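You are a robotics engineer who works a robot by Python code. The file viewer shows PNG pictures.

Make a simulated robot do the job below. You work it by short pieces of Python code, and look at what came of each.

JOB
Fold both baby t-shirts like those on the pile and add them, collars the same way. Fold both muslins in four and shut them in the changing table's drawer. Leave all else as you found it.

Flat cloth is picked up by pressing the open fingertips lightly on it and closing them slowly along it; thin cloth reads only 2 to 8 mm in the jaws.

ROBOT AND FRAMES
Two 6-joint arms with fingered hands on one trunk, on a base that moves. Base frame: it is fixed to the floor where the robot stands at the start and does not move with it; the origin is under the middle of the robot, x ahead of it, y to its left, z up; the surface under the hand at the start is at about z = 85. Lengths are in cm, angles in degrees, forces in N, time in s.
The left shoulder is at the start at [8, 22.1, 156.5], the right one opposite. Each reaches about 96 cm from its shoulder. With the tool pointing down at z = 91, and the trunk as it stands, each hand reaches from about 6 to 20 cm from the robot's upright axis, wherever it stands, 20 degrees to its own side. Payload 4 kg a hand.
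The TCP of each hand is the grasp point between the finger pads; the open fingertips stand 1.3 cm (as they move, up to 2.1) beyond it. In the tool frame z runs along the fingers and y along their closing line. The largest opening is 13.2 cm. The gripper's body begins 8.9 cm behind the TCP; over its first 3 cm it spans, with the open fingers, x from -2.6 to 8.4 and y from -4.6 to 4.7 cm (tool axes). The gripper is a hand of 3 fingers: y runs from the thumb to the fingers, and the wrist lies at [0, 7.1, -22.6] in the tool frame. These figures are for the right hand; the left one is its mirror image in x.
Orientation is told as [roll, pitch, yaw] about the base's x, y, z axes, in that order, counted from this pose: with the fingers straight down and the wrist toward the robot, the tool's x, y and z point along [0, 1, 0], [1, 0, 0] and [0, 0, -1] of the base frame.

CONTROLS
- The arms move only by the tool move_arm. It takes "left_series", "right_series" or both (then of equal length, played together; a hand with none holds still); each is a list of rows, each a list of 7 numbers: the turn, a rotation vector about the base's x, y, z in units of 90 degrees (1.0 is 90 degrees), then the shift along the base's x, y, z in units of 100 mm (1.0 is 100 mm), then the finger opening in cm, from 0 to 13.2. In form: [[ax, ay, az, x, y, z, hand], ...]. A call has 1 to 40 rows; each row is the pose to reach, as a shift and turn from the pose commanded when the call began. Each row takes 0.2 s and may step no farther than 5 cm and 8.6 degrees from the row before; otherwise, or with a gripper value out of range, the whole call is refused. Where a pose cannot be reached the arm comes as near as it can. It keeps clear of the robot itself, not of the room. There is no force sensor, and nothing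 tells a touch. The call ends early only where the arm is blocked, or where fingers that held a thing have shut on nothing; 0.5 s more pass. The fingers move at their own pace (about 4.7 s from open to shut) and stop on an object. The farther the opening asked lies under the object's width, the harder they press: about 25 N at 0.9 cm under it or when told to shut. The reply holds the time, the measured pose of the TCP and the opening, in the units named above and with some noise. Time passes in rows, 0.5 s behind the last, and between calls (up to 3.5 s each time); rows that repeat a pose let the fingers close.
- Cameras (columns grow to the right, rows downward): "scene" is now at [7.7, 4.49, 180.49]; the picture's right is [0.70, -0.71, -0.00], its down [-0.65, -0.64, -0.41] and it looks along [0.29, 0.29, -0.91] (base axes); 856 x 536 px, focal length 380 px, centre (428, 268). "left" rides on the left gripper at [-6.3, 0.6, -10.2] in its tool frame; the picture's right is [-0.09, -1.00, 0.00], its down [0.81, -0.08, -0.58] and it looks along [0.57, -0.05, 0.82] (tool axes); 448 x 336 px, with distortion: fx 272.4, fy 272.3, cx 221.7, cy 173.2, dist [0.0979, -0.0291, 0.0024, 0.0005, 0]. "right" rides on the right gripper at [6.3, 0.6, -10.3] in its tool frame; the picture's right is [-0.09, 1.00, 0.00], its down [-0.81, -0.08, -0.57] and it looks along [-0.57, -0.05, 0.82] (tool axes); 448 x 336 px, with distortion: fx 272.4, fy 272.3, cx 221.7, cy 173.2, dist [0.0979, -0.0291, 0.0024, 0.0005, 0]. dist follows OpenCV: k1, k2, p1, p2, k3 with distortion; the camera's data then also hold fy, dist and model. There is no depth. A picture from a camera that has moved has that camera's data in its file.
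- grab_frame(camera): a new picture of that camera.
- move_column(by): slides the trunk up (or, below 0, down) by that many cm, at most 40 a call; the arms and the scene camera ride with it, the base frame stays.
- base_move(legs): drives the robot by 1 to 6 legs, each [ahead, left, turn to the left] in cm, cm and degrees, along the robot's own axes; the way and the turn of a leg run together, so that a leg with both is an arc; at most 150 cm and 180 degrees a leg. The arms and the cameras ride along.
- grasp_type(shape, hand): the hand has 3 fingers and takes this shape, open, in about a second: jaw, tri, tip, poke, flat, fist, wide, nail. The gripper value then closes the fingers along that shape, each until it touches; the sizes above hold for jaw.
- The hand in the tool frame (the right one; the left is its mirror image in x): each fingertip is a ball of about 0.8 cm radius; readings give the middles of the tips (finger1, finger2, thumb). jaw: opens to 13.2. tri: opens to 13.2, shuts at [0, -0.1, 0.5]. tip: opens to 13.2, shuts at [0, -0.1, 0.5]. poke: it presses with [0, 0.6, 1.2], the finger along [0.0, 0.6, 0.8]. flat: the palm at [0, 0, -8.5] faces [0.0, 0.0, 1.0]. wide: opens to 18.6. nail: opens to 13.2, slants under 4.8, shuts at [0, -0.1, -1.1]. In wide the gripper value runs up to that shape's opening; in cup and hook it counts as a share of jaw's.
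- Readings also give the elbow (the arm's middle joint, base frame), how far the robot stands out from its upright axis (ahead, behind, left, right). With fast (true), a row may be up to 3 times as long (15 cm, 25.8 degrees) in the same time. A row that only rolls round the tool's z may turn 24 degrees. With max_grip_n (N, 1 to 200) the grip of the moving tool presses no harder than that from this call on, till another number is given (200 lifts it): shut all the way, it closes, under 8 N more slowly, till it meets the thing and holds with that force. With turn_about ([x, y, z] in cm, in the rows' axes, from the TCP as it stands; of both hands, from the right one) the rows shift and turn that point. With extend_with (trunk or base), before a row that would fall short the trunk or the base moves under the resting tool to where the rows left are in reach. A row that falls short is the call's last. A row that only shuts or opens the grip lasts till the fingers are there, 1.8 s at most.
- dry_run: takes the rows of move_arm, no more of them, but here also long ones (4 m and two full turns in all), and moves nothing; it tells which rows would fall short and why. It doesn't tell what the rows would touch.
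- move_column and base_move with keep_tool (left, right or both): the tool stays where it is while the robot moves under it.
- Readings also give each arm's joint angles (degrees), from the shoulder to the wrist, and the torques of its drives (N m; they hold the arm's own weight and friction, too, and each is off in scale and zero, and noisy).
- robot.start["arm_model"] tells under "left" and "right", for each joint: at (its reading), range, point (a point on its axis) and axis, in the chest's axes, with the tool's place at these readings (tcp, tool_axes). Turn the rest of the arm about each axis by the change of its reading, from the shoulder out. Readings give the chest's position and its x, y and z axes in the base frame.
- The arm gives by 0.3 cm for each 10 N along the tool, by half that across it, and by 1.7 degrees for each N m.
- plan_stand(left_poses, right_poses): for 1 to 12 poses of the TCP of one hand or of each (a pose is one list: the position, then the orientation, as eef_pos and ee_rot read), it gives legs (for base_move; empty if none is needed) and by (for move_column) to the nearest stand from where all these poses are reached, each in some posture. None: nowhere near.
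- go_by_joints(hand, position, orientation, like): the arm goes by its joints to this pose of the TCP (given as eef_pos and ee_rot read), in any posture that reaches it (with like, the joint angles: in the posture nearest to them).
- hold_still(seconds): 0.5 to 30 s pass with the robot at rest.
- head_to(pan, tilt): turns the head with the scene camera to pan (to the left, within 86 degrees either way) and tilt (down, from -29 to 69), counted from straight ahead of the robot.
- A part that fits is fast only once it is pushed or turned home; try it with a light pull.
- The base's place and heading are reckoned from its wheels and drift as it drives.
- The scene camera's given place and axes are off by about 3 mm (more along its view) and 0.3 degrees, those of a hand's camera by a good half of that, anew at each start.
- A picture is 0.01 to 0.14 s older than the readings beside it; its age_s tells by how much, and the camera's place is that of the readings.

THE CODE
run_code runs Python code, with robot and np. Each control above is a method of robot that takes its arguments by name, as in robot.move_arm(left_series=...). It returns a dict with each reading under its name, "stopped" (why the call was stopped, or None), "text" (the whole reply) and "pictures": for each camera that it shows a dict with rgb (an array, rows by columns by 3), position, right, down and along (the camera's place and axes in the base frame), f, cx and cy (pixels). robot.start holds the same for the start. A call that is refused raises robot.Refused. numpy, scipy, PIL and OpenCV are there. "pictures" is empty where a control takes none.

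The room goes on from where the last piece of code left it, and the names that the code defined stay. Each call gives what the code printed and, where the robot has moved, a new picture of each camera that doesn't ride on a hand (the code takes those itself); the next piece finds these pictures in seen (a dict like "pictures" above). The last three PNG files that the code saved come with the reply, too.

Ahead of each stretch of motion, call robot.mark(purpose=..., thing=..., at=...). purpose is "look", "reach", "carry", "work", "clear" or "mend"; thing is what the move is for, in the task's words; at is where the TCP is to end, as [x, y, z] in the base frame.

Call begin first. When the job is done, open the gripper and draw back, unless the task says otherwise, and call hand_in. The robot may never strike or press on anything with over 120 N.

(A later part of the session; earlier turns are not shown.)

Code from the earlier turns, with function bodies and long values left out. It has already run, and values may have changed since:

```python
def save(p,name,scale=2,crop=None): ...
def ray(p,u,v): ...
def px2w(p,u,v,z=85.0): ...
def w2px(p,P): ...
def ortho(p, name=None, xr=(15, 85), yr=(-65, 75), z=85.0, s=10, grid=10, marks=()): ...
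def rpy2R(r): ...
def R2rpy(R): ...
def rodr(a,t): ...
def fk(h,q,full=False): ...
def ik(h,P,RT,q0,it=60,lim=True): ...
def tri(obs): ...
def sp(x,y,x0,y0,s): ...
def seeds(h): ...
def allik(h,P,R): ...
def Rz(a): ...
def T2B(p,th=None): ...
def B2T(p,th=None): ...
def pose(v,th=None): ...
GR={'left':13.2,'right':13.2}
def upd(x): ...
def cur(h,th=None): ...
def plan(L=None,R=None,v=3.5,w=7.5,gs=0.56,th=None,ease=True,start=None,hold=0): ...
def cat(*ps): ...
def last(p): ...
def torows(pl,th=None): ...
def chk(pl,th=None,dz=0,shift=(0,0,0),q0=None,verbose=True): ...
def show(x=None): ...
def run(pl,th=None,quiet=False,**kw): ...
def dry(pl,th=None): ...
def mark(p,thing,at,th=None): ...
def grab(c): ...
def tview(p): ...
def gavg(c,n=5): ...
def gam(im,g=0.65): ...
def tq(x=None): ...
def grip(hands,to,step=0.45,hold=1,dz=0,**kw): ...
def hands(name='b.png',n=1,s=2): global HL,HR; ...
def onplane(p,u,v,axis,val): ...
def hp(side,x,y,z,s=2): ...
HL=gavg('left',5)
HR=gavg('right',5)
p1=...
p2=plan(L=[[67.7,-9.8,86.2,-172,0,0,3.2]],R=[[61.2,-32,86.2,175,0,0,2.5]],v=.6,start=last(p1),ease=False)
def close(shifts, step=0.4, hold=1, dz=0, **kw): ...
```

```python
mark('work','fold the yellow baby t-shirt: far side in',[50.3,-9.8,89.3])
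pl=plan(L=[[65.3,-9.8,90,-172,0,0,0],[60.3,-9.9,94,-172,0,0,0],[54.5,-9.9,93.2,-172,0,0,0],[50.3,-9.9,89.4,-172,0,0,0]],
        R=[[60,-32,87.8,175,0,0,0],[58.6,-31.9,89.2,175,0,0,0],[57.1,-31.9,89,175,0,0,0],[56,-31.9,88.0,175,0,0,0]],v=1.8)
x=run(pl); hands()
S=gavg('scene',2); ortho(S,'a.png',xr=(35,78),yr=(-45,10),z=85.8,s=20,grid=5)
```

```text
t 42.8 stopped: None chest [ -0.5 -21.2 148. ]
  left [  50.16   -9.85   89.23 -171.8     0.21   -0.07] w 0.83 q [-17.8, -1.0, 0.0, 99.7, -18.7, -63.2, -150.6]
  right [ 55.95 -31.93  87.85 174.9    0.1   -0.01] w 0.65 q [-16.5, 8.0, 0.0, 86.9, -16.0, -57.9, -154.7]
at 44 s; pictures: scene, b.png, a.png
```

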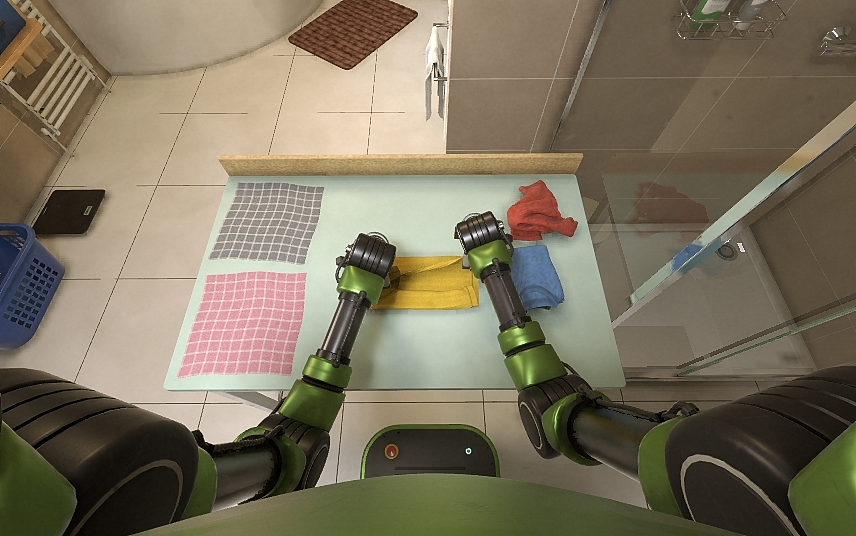

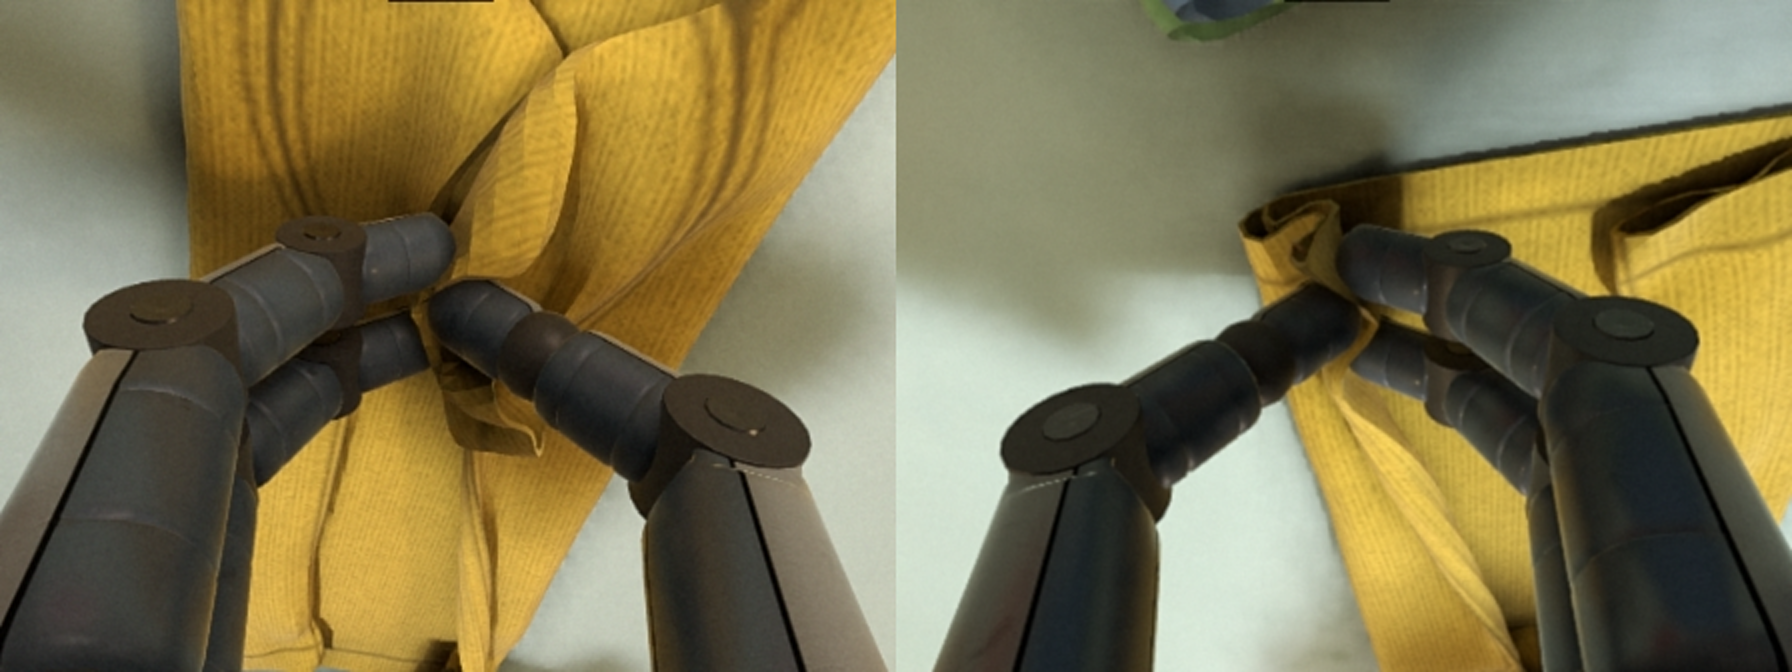

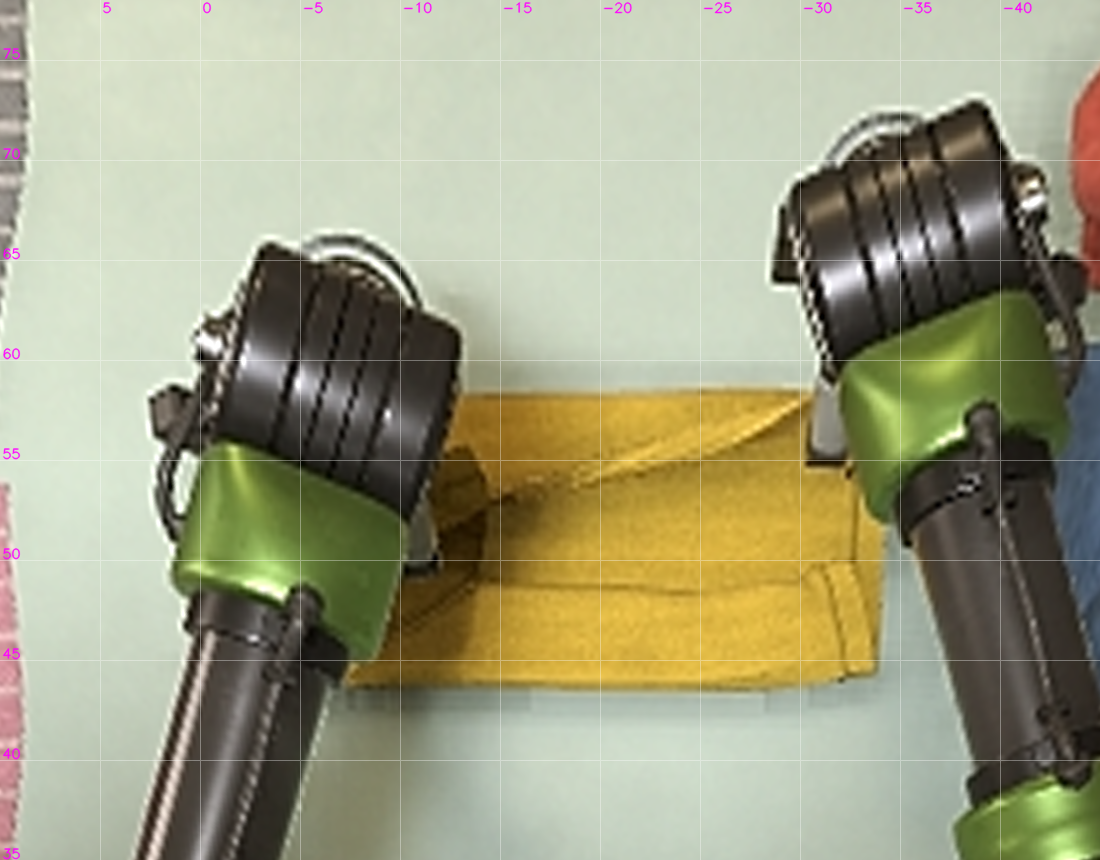

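```python
mark('clear','yellow baby t-shirt',[46.5,-9.9,89])
pl=plan(L=[[49.0,-9.9,89.2,-172,0,0,2.2],[46.3,-9.9,89.0,-172,0,0,3.6]],R=[[54.8,-31.9,87.9,175,0,0,2.2],[52.2,-31.9,87.7,175,0,0,3.6]],v=1,ease=False)
x=run(pl); hands()
```

```text
t 46.0 stopped: None chest [ -0.6 -21.2 148. ]
  left [  46.31   -9.95   89.08 -171.9     0.01   -0.1 ] w 3.53 q [-20.0, -6.4, 0.0, 105.0, -20.1, -63.7, -148.3]
  right [ 52.19 -31.87  87.78 174.9    0.    -0.  ] w 3.38 q [-18.1, 2.5, 0.0, 93.3, -16.9, -59.2, -153.3]
at 46 s; pictures: scene, b.png
```

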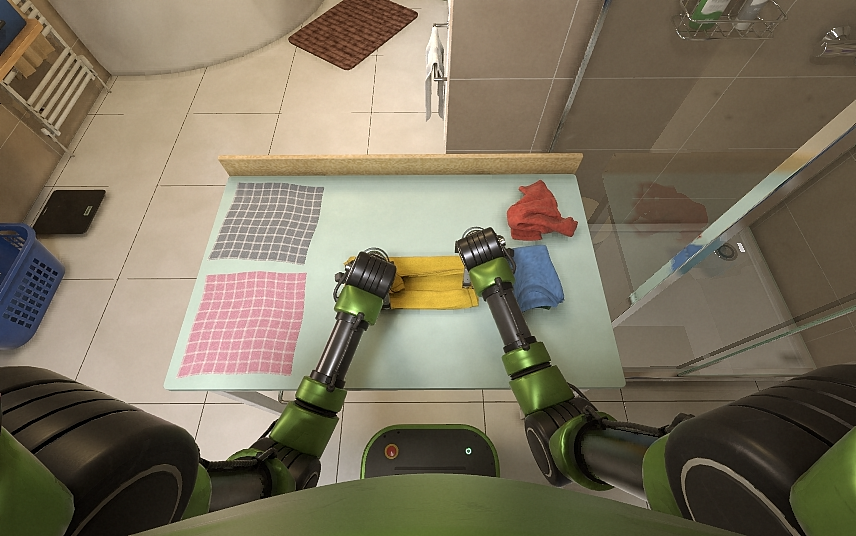

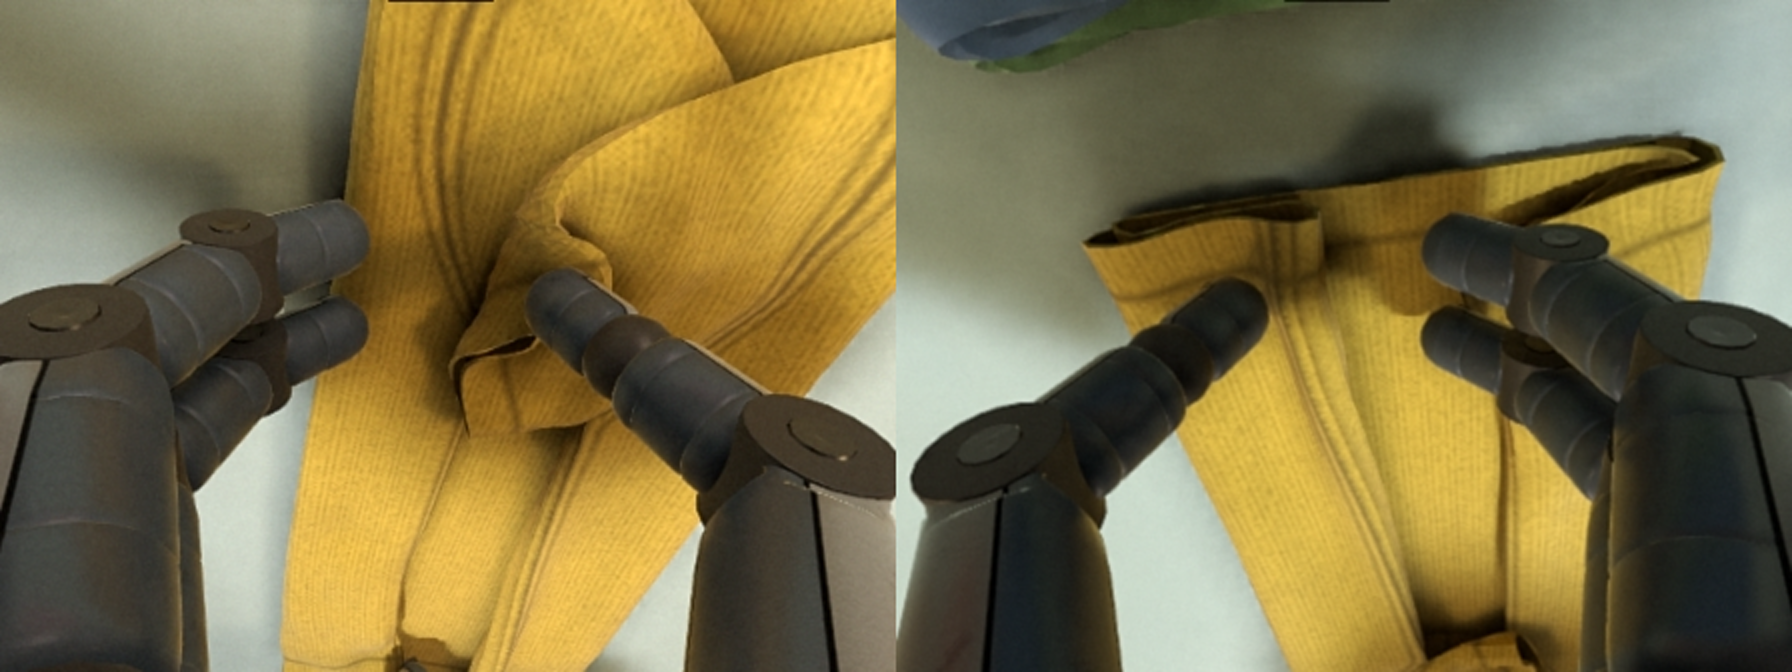

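```python
mark('reach','yellow baby t-shirt: collar',[51,-1,92])
pl=plan(L=[[42.6,-9.7,88.7,-172,0,0,3.6],[40.8,-9.0,90.2,-170,0,0,3.6],[44,-5,94,-135,0,0,3.2],[51,-0.5,92.5,-90,0,0,2.8]],
        R=[[51.3,-32.3,90,175,0,0,3.6],[49.5,-33.3,92.5,173,0,0,3.6],[43,-39,99,165,0,0,3.6],[36,-45,102,155,0,0,3.6]],v=2)
chk(pl); d=dry(pl)
if 'would fall short' not in d['text']:
    x=run(pl); hands(n=2)
    S=gavg('scene',2); ortho(S,'a.png',xr=(35,70),yr=(-45,10),z=85.8,s=20,grid=5)
```

```text
left 17 rows; bad [] maxerr 0.01 min [ -22.  -14.   92.  -41. -106. -148.] max [-10.  10. 116. -20. -63. -90.] step 5.0 elbow z 110.0
right 17 rows; bad [] maxerr 0.00 min [ -18.  -20.   93.  -18.  -83. -155.] max [  -4.    3.  138.  -16.  -60. -153.] step 4.0 elbow z 110.0
every row is in reach
left fingertips at the last pose, as now bent (base frame): [[47.7, 14.7, 91.9], [50.0, 15.5, 91.9], [47.0, 20.0, 92.0]]
right fingertips at the last pose, as now bent (base frame): [[46.9, -30.5, 101.5], [47.1, -28.1, 101.5], [52.3, -29.7, 101.5]]
t 49.7 stopped: None chest [ -0.6 -21.2 148. ]
  left [ 50.97  -0.51  92.41 -90.3    0.1   -0.  ] w 2.92 q [-10.6, 9.7, 0.0, 92.3, -41.1, -105.9, -89.8]
  right [ 36.09 -45.01 102.   155.3   -0.09   0.04] w 3.38 q [-3.8, -20.2, 0.0, 138.9, -17.9, -82.4, -155.3]
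at 50 s; pictures: scene, b.png, a.png
```

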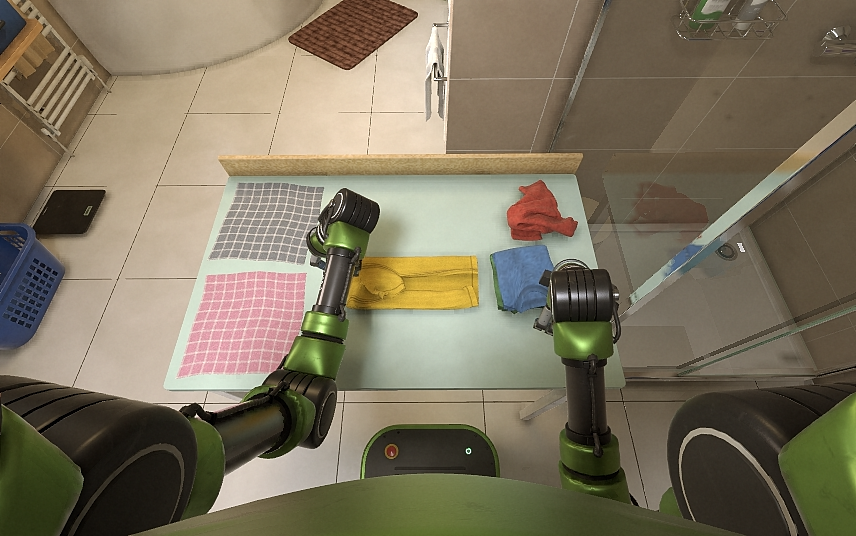

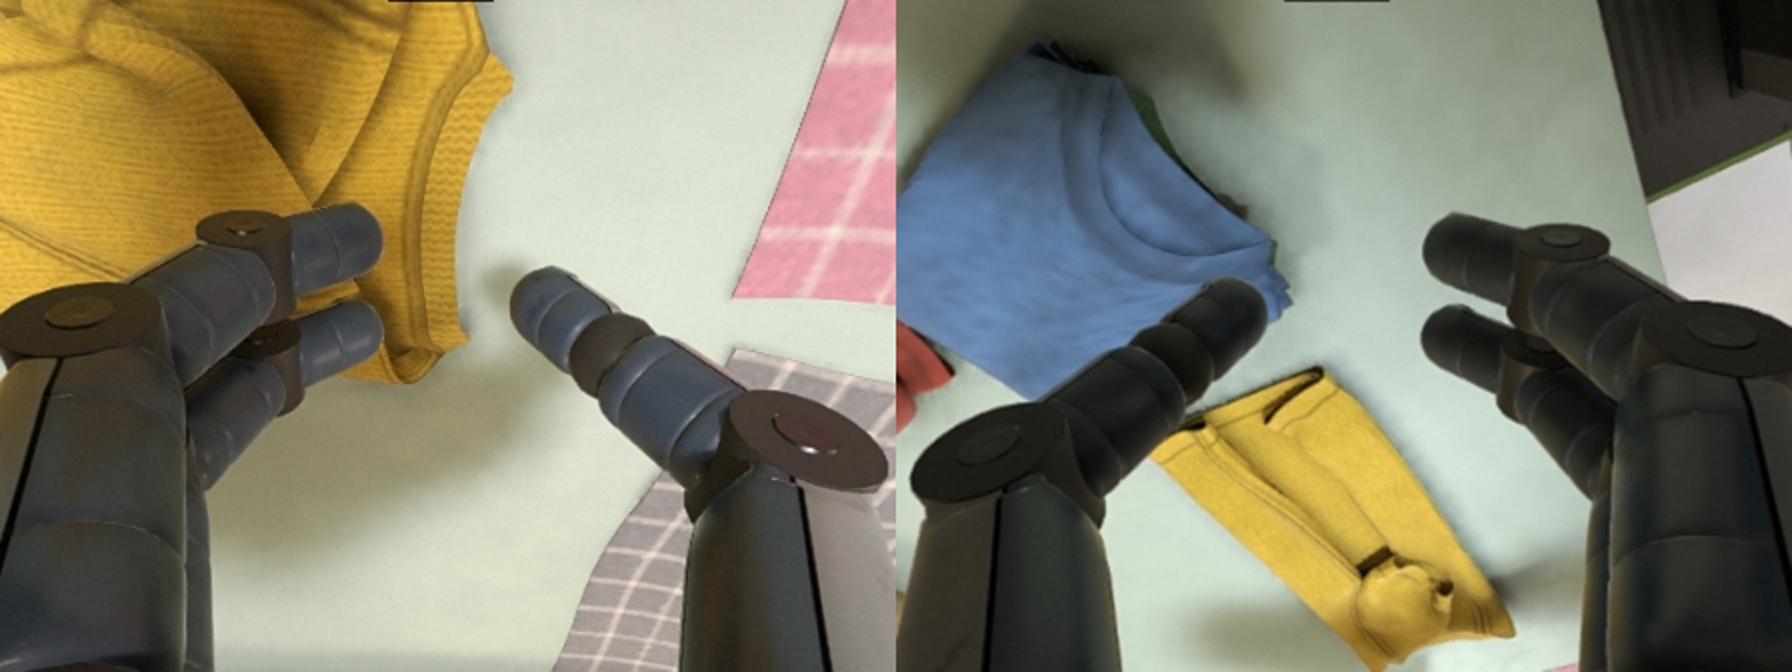

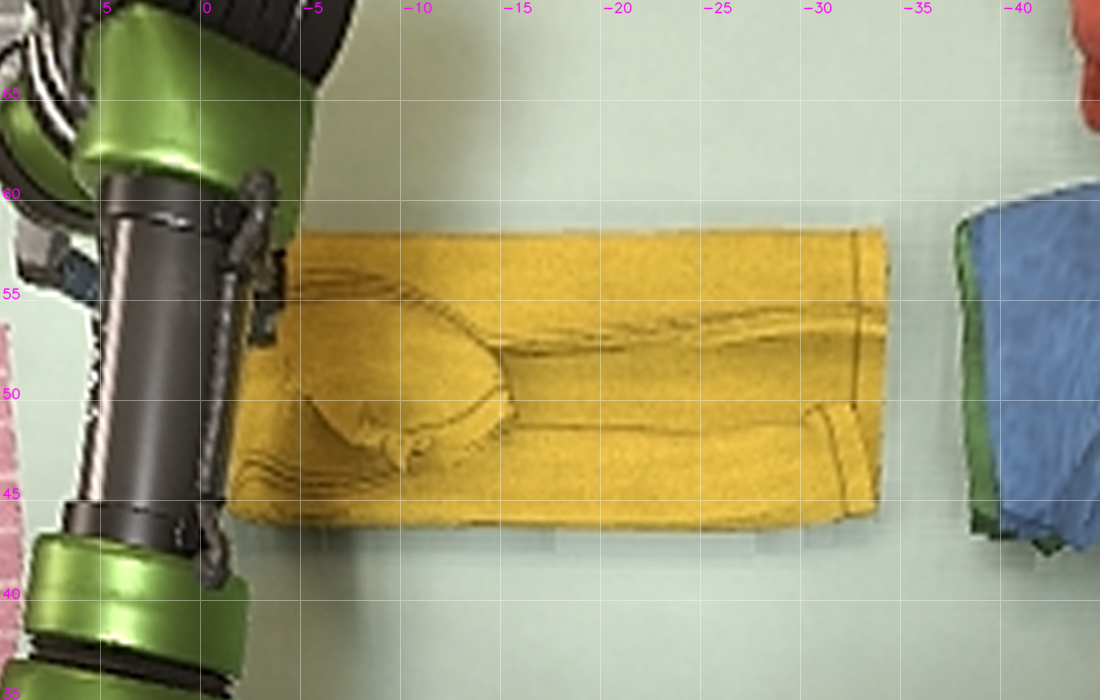

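```python
print([hp('l',x,y,85.3) for x,y in((513,82),(470,165),(456,260),(468,342),(410,383),(315,200))])
print(tri([(HL,*sp(513,82,0,0,2)),(HR,*sp(1515-896,634,0,0,2))]))
print('hem',[hp('r',x,y,85.6) for x,y in((1322,368),(1250,392),(1190,415))])
st={'left':np.array([51,-1.5,86.3,-90,0,0,0])}
for lu,lv in((0,0),(-20,0),(0,15),(-15,10),(-25,0)):
    pl=plan(L=[[51,-4,92,-90,lu*.5,lv*.5,0],[51,-12,98,-90,lu,lv,0],[51,-22,97,-90,lu,lv,0],[51,-29,93,-90,lu*.6,lv*.6,0],[51,-31,90,-90,0,0,0]],start=st)
    print(lu,lv,end=' '); Q=chk(pl); print(Q['left'][:,5].round())
for dz in(4,8):
    pl=plan(L=[[51,-4,92,-90,0,0,0],[51,-12,98,-90,0,0,0],[51,-22,97,-90,0,0,0],[51,-29,93,-90,0,0,0],[51,-31,90,-90,0,0,0]],start=st)
    Q=chk(pl,dz=dz); print(Q['left'][:,5].round())
```

```text
[array([47.4,  1.2, 85.3]), array([49.8,  0.2, 85.3]), array([53.1,  0.1, 85.3]), array([56.5,  0.9, 85.3]), array([58.7, -1.2, 85.3]), array([51.3, -4.7, 85.3])]
(array([46.02111232,  1.37956243, 85.3560163 ]), [array([  7.6, -27.9]), array([-7.1,  2.3])])
hem [array([ 44.1, -33.5,  85.6]), array([ 49. , -34.2,  85.6]), array([ 53.5, -34.5,  85.6])]
0 0 left 13 rows; bad [4, 5, 6, 7, 8, 9, 10] maxerr 3.66 min [ -41.   10.   49.  -42. -115.  -86.] max [ -12.   35.   93.  -31. -101.  -53.] step 9.0 elbow z 112.0
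[-101. -106. -110. -115. -115. -115. -115. -115. -115. -115. -115. -113. -110.]
-20 0 left 13 rows; bad [] maxerr 0.01 min [ -43.    4.   49.  -47. -114.  -81.] max [-12.  35. 104. -31. -99. -52.] step 13.0 elbow z 111.0
[ -99. -101. -103. -105. -108. -110. -112. -113. -114. -114. -112. -111. -110.]
0 15 left 13 rows; bad [4, 5, 6, 7, 8, 9] maxerr 1.49 min [ -41.   10.   49.  -38. -115.  -88.] max [ -11.   35.   98.  -25. -101.  -53.] step 11.0 elbow z 112.0
[-101. -105. -109. -113. -115. -115. -115. -115. -115. -115. -113. -112. -110.]
-15 10 left 13 rows; bad [] maxerr 0.01 min [ -41.    5.   49.  -39. -112.  -82.] max [-12.  35. 106. -31. -99. -53.] step 14.0 elbow z 111.0
[ -99. -101. -103. -106. -108. -110. -111. -112. -112. -112. -112. -111. -110.]
-25 0 left 14 rows; bad [] maxerr 0.01 min [ -44.    2.   49.  -48. -112.  -81.] max [-12.  35. 106. -31. -99. -51.] step 11.0 elbow z 111.0
[ -99. -100. -101. -102. -104. -107. -109. -110. -111. -112. -112. -112. -111. -110.]
left 13 rows; bad [5, 6, 7, 8] maxerr 0.97 min [ -41.   11.   36.  -40. -115.  -82.] max [-12.  39.  88. -29. -96. -48.] step 10.0 elbow z 116.0
[ -96. -101. -105. -110. -114. -115. -115. -115. -115. -114. -110. -105. -102.]
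left 13 rows; bad [12] maxerr 1.62 min [ -41.   12.   17.  -39. -111.  -77.] max [-12.  45.  81. -28. -90. -42.] step 19.0 elbow z 120.0
[ -90.  -95. -100. -105. -109. -110. -111. -111. -110. -107. -102.  -93.  -91.]
at 50 s; pictures: none, as the robot has not moved
```

```python
p1=plan(L=[[51.5,-1.7,87.2,-90,0,4,2.4]],v=2)
p2=plan(L=[[51.5,-1.7,86.1,-90,0,4,2.4]],v=.6,start=last(p1),ease=False)
x=run(cat(p1,p2)); tq()
A=gavg('left',1)
x=close(dict(left=(0,-0.8))); tq()
B=gavg('left',1); save(np.hstack([A['rgb'],B['rgb']]),'b.png',2)
```

```text
t 51.3 stopped: None chest [ -0.8 -21.3 148. ]
  left [ 51.56  -1.62  86.55 -89.99  -0.4    3.4 ] w 2.41 q [-10.1, 10.3, 0.0, 82.2, -36.3, -97.9, -82.8]
  right [ 35.99 -45.03 101.96 155.3   -0.18   0.08] w 3.38 q [-3.8, -20.2, 0.0, 138.8, -17.9, -82.2, -155.3]
    left tq [-0.84, 8.84, 0.39, 5.87, 0.15, 0.32, 0.14] tips [[-1.18, 1.89, 0.52], [1.21, 2.01, 0.49], [-0.03, -2.04, 0.45]]
    right tq [-0.47, 2.02, 0.13, 7.46, -0.2, 0.51, -0.04] tips [[1.2, 2.62, 0.48], [-1.15, 2.63, 0.42], [0.01, -2.71, 0.52]]
t 53.2 stopped: None chest [ -0.6 -21.2 148. ]
  left [ 51.54  -2.51  86.29 -89.99  -0.3    3.7 ] w 0.58 q [-11.1, 10.5, 0.0, 81.7, -36.0, -98.2, -81.8]
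  right [ 36.05 -45.04 101.99 155.3   -0.05   0.13] w 3.38 q [-3.7, -20.2, 0.0, 138.9, -17.9, -82.3, -155.4]
    left tq [-0.08, 9.89, 0.66, 7.69, -0.09, -0.03, 0.06] tips [[-1.2, 0.4, 0.22], [1.21, 0.42, 0.24], [0.02, -0.19, -0.08]]
    right tq [0.12, 1.99, 0.03, 7.85, -0.16, 0.45, -0.04] tips [[1.2, 2.62, 0.48], [-1.15, 2.63, 0.42], [0.01, -2.71, 0.52]]
at 53 s; pictures: scene, b.png
```

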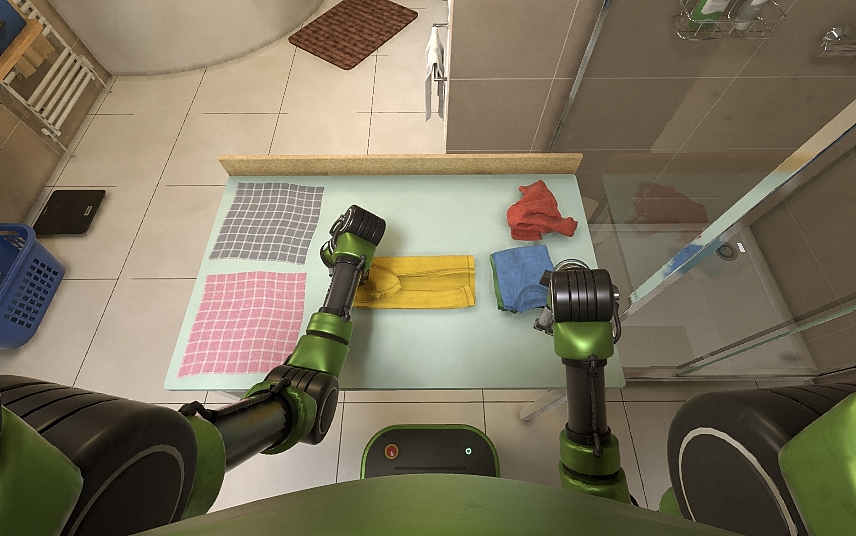

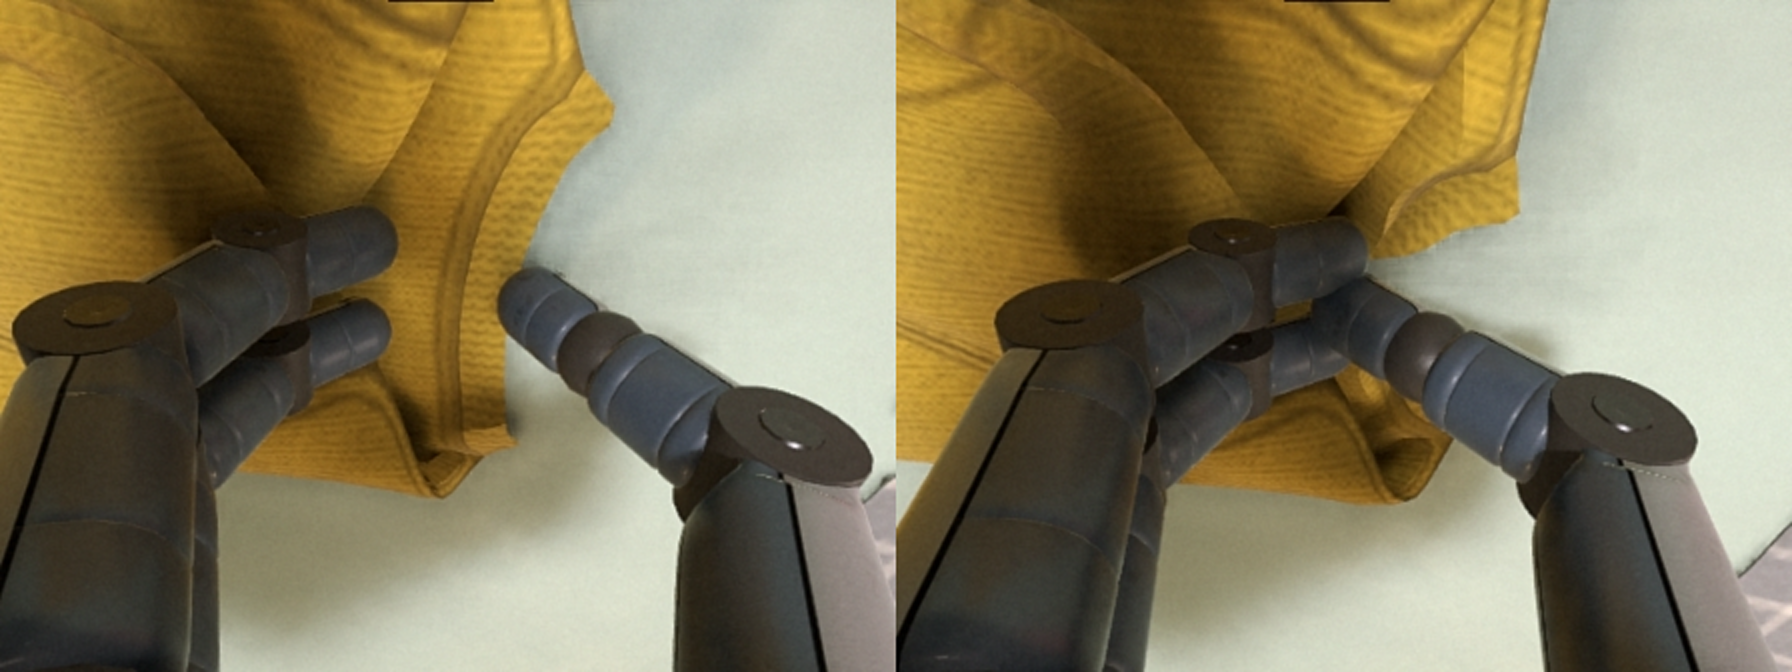

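```python
mark('work','fold the yellow baby t-shirt in half',[51.3,-30,90])
pl=plan(L=[[51.5,-3,89,-90,-4,4,0],[51.4,-5.5,93.5,-90,-11,6,0]],v=1.6)
x=run(pl); hands()
```

```text
STOPPED stopped in row 7 (left hand): the held thing left the tool; the commanded pose is now the measured one
t 55.0 stopped: stopped in row 7 (left hand): the held thing left the tool; the commanded pose is now the measured one chest [ -0.6 -21.3 148. ]
  left [ 51.43  -5.31  93.13 -89.97 -10.37   5.83] w 0.0 q [-14.9, 5.2, 0.0, 99.4, -36.4, -102.3, -79.8]
  right [ 36.06 -45.06 101.98 155.3   -0.05   0.13] w 3.38 q [-3.7, -20.2, 0.0, 138.9, -17.9, -82.4, -155.4]
at 55 s; pictures: scene, b.png
```

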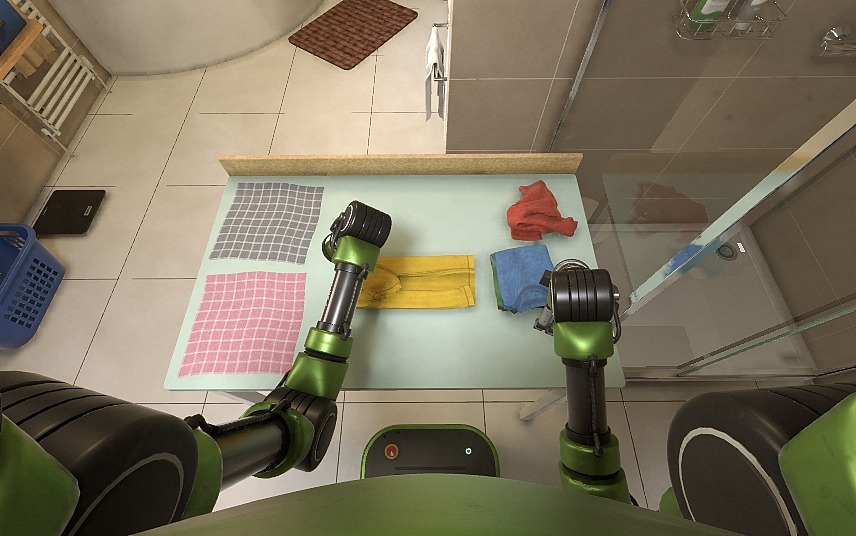

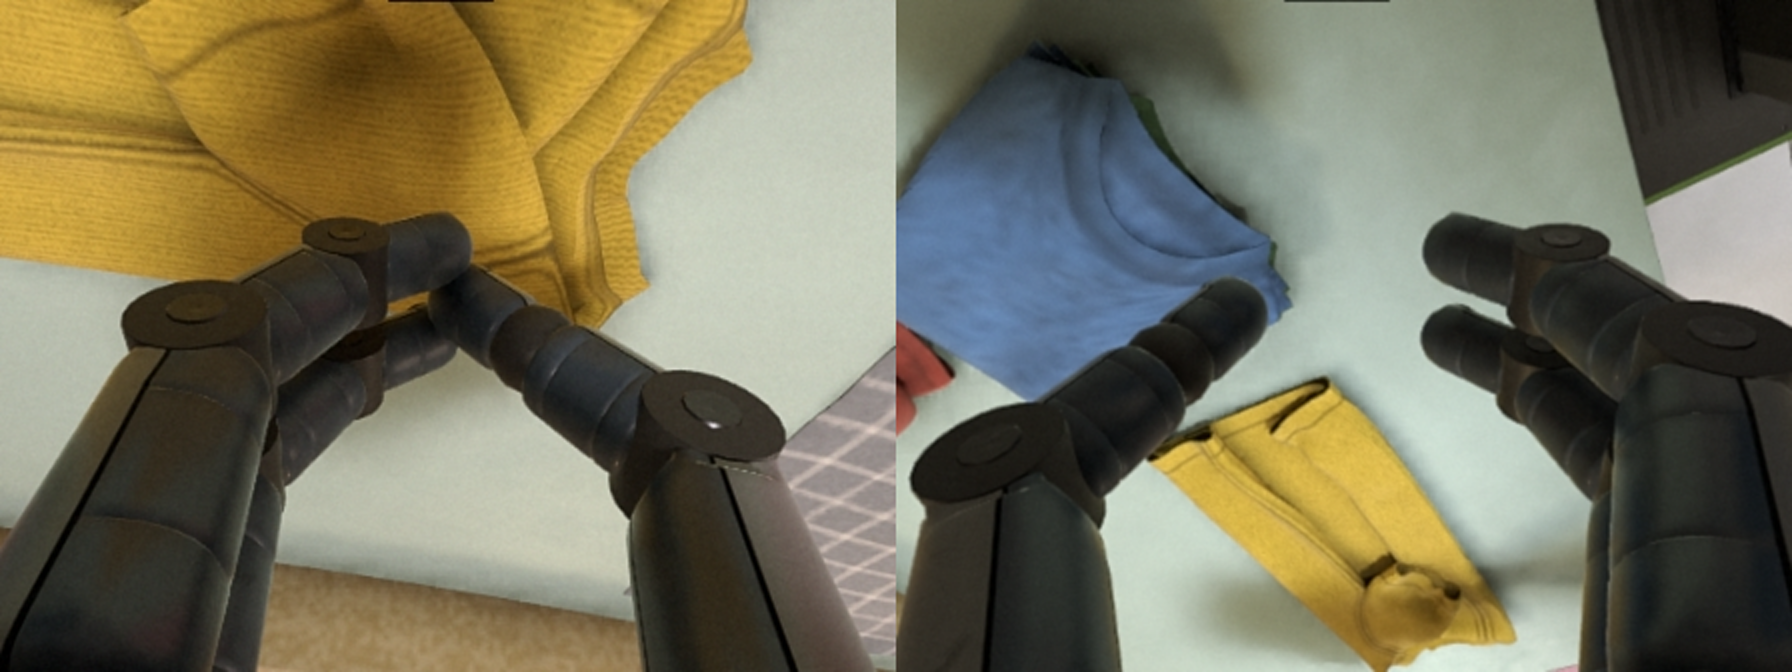

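```python
print([hp('l',x,y,85.3) for x,y in((752,62),(690,110),(635,170),(628,195),(647,285),(600,328))],hp('l',530,150,85.8))
ortho(HL,'a.png',xr=(42,62),yr=(-18,6),z=85.5,s=40,grid=2)
```

```text
[array([48.1,  1.8, 85.3]), array([49.4,  0.7, 85.3]), array([51.4, -0.2, 85.3]), array([52.2, -0.1, 85.3]), array([55.7,  1.7, 85.3]), array([58. ,  0.7, 85.3])] [50.9 -3.5 85.8]
at 55 s; pictures: a.png
```

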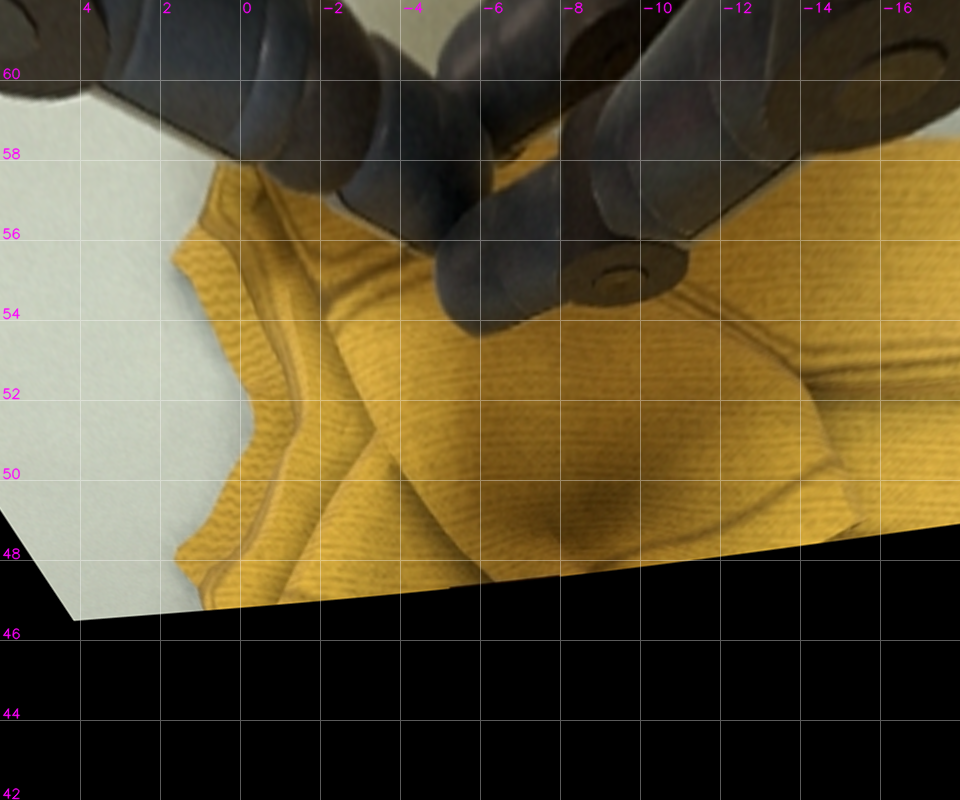

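```python
mark('mend','yellow baby t-shirt: collar',[51.6,-2.4,86.3])
p1=plan(L=[[51.5,-3.3,91,-90,-5,6,3.2],[51.6,-2.4,87.8,-90,0,6,4.4]],v=2,ease=False)
p2=plan(L=[[51.6,-2.4,86.25,-90,0,6,4.4]],v=.6,start=last(p1),ease=False)
x=run(cat(p1,p2)); tq()
A=gavg('left',1)
x=close(dict(left=(0,-1.0))); tq()
B=gavg('left',1); save(np.hstack([A['rgb'],B['rgb']]),'b.png',2)
```

```text
t 57.7 stopped: None chest [ -0.8 -21.3 148. ]
  left [ 51.57  -2.35  86.71 -89.69  -0.23   5.5 ] w 4.46 q [-9.9, 10.4, 0.0, 82.6, -34.2, -98.3, -82.9]
  right [ 36.   -45.07 101.99 155.3   -0.09   0.04] w 3.38 q [-3.7, -20.2, 0.0, 138.8, -17.9, -82.3, -155.4]
    left tq [-0.46, 8.17, 0.35, 6.26, 0.08, 0.87, 0.19] tips [[-1.2, 3.08, 0.47], [1.15, 3.09, 0.54], [-0.02, -3.1, 0.35]]
    right tq [0.04, 2.03, -0.11, 7.76, -0.23, 0.35, -0.01] tips [[1.2, 2.62, 0.48], [-1.15, 2.63, 0.42], [0.01, -2.71, 0.52]]
t 61.9 stopped: None chest [ -0.7 -21.2 148. ]
  left [ 51.64  -3.32  86.52 -89.78  -0.32   5.9 ] w 1.08 q [-11.0, 10.6, 0.0, 82.2, -33.8, -98.5, -81.8]
  right [ 36.05 -45.04 102.   155.3   -0.05   0.13] w 3.38 q [-3.7, -20.2, 0.0, 138.9, -17.9, -82.3, -155.4]
    left tq [-0.47, 9.08, 0.66, 6.98, -0.07, -0.1, 0.07] tips [[-1.2, 0.7, 0.25], [1.15, 0.68, 0.15], [-0.08, -0.54, 0.04]]
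    right tq [0.27, 1.51, -0.14, 8.22, -0.3, 0.51, 0.02] tips [[1.2, 2.62, 0.48], [-1.15, 2.63, 0.42], [0.01, -2.71, 0.52]]
at 62 s; pictures: scene, b.png
```

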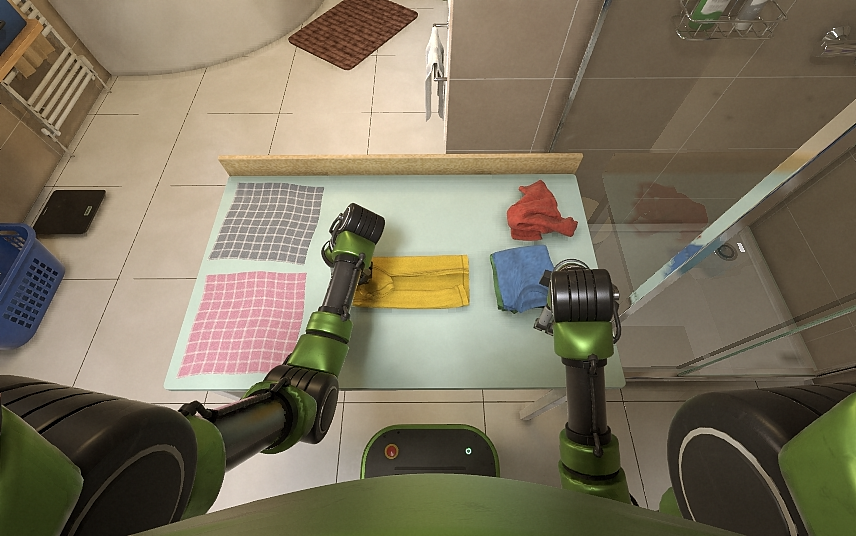

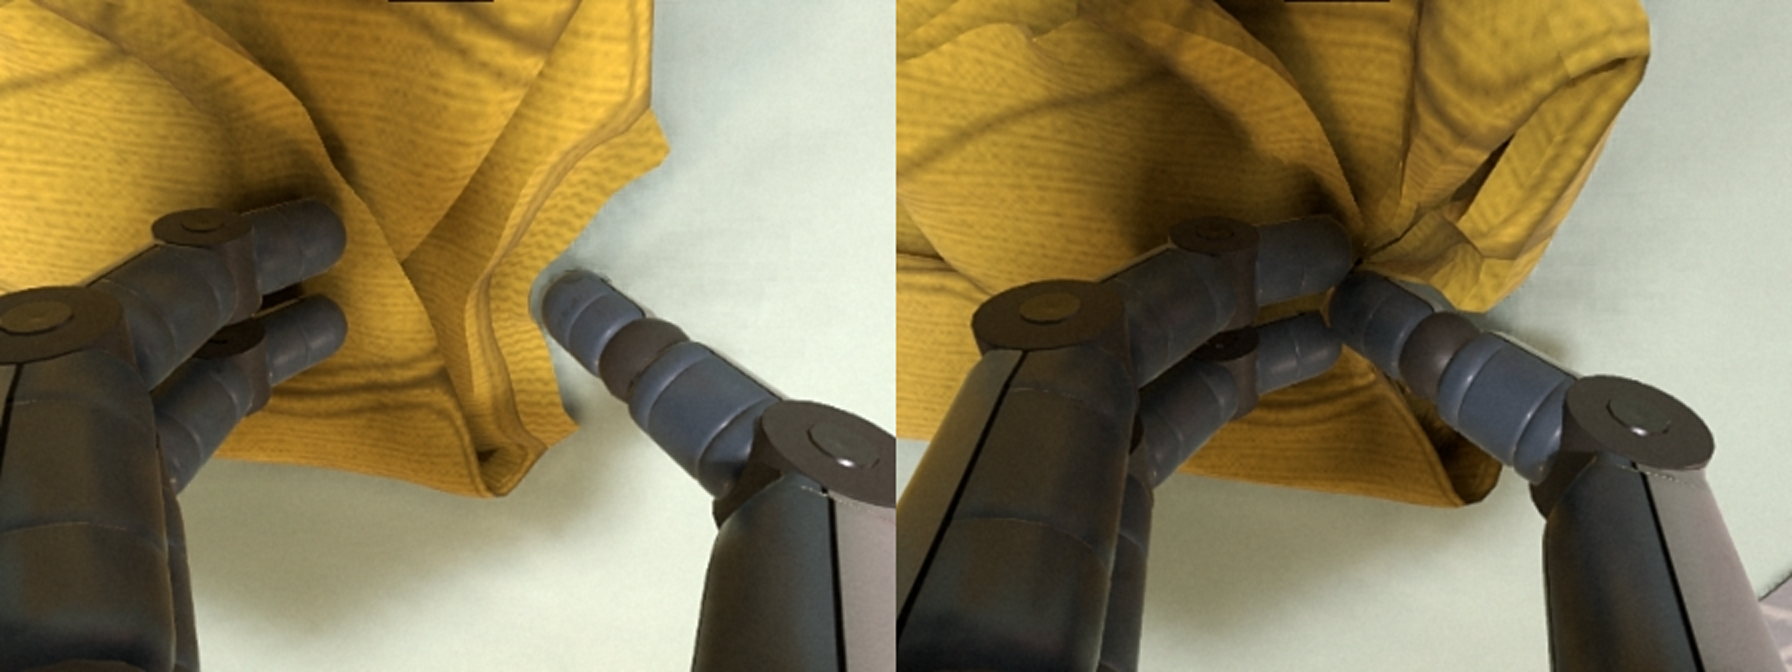

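```python
mark('work','fold the yellow baby t-shirt in half',[51.3,-27.5,90])
pl=plan(L=[[51.6,-3.6,89,-90,-4,6,0],[51.4,-6,93.8,-90,-11,7,0],[51.3,-12,97.5,-90,-19,8,0],[51.2,-17,98,-90,-20,9,0]],v=1.6)
chk(pl)
x=run(pl); hands()
S=gavg('scene',1); save(S,'a.png',5,(330,180,560,330))
```

```text
left 15 rows; bad [] maxerr 0.01 min [ -30.    4.   84.  -38. -108.  -82.] max [-11.  10. 106. -34. -98. -66.] step 4.0 elbow z 111.0
t 66.0 stopped: None chest [ -0.6 -21.3 148. ]
  left [ 51.09 -17.04  97.67 -90.25 -19.5    9.16] w 0.86 q [-30.3, 7.0, 0.0, 103.7, -37.9, -108.1, -65.6]
  right [ 36.06 -45.08 101.98 155.3   -0.09   0.04] w 3.38 q [-3.7, -20.2, 0.0, 138.9, -17.9, -82.3, -155.4]
at 66 s; pictures: scene, b.png, a.png
```

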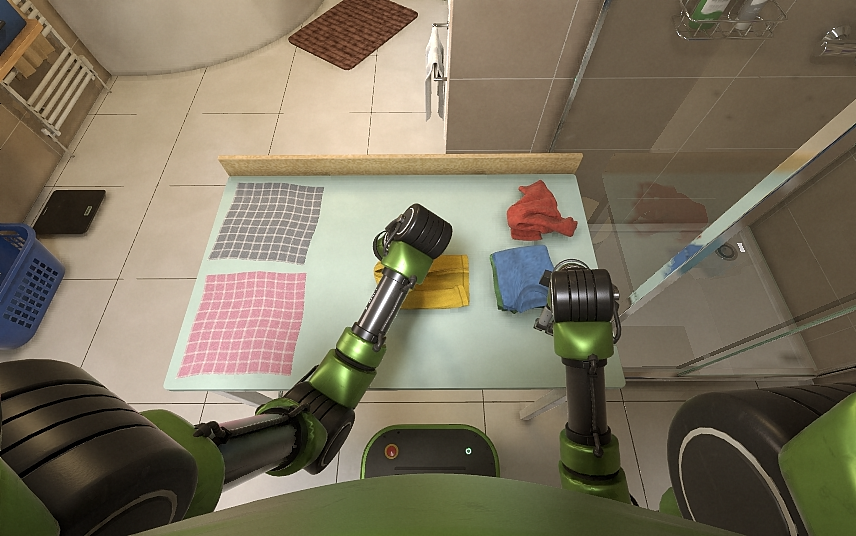

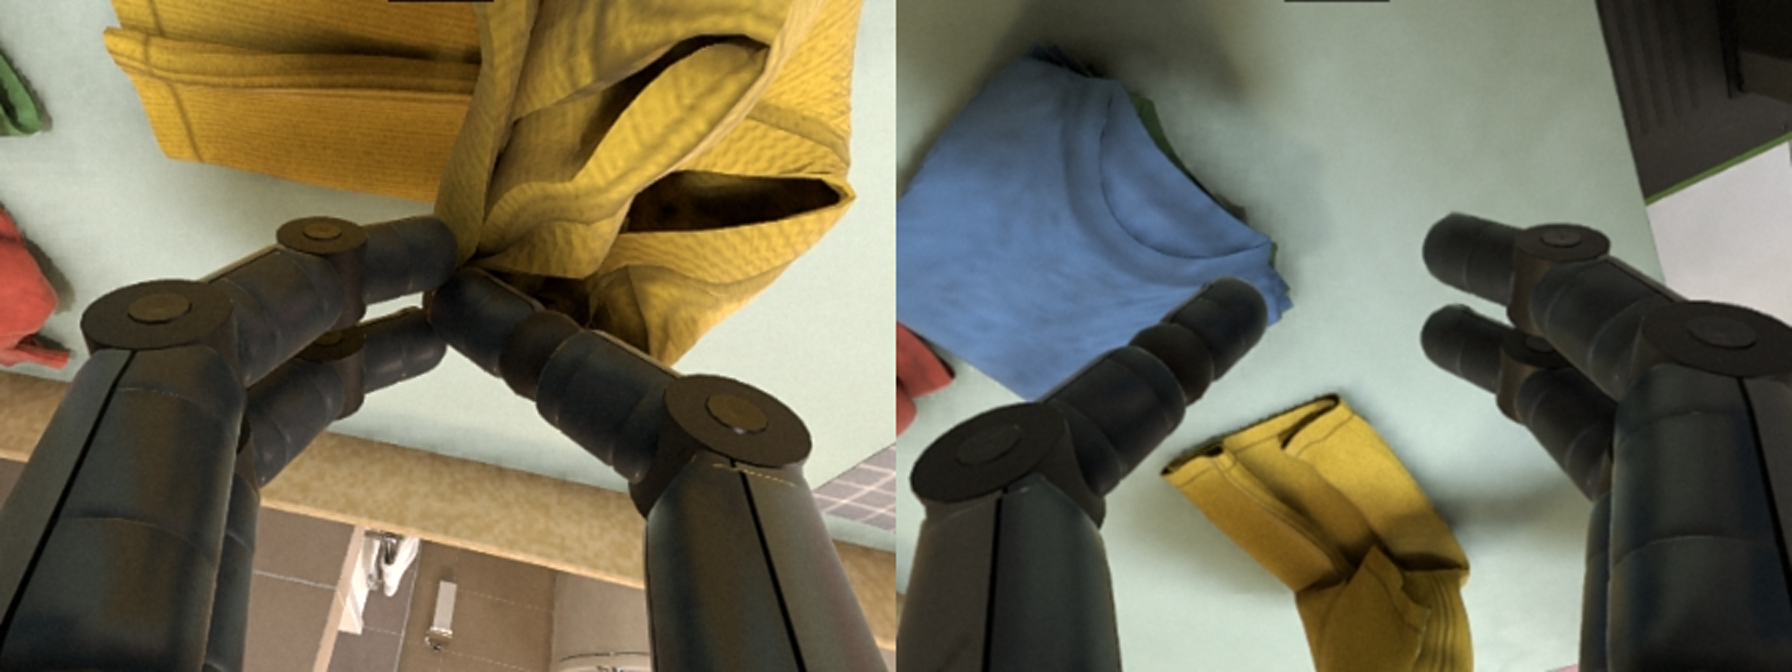

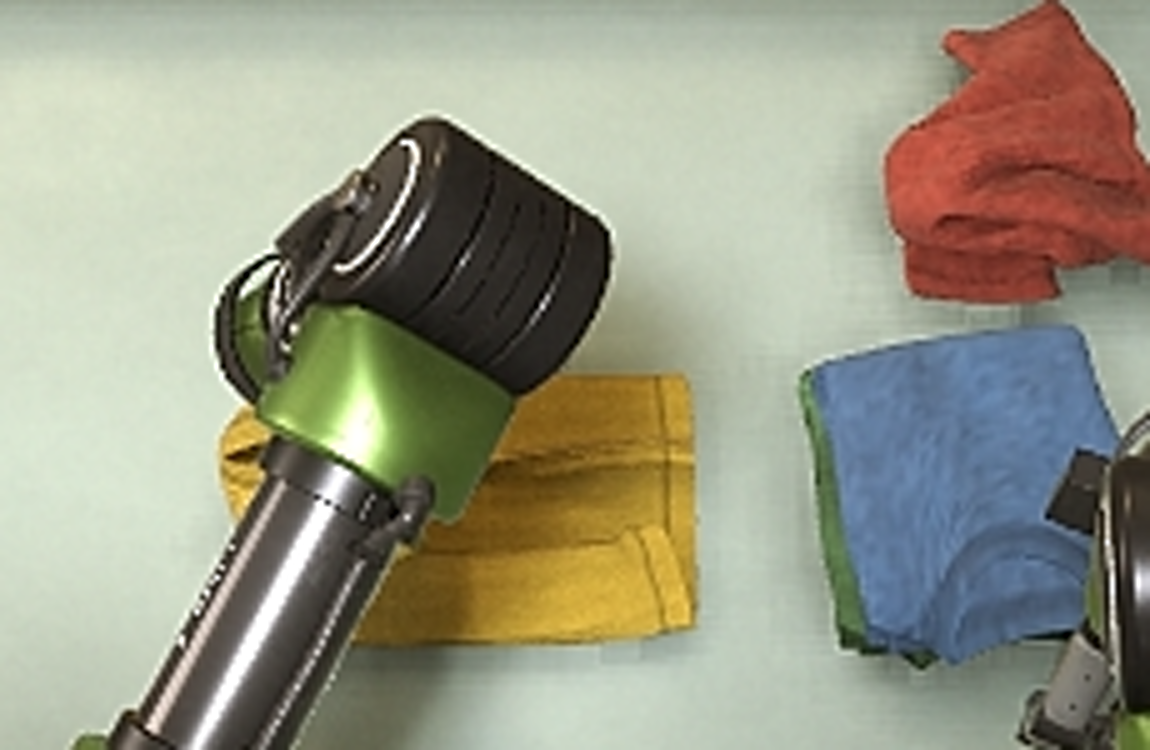

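```python
print('kink',[hp('r',x,y,86) for x,y in((1467,570),(1298,592))],'hem',[hp('r',x,y,85.8) for x,y in((1338,395),(1260,425),(1165,472))])
save(gam(HR['rgb'],.8),'a.png',5,(120,180,330,336))
```

```text
kink [array([ 44.3, -10.8,  86. ]), array([ 57.7, -14.8,  86. ])] hem [array([ 44.2, -31.4,  85.8]), array([ 49.9, -31.8,  85.8]), array([ 58.1, -31.5,  85.8])]
at 66 s; pictures: a.png
```

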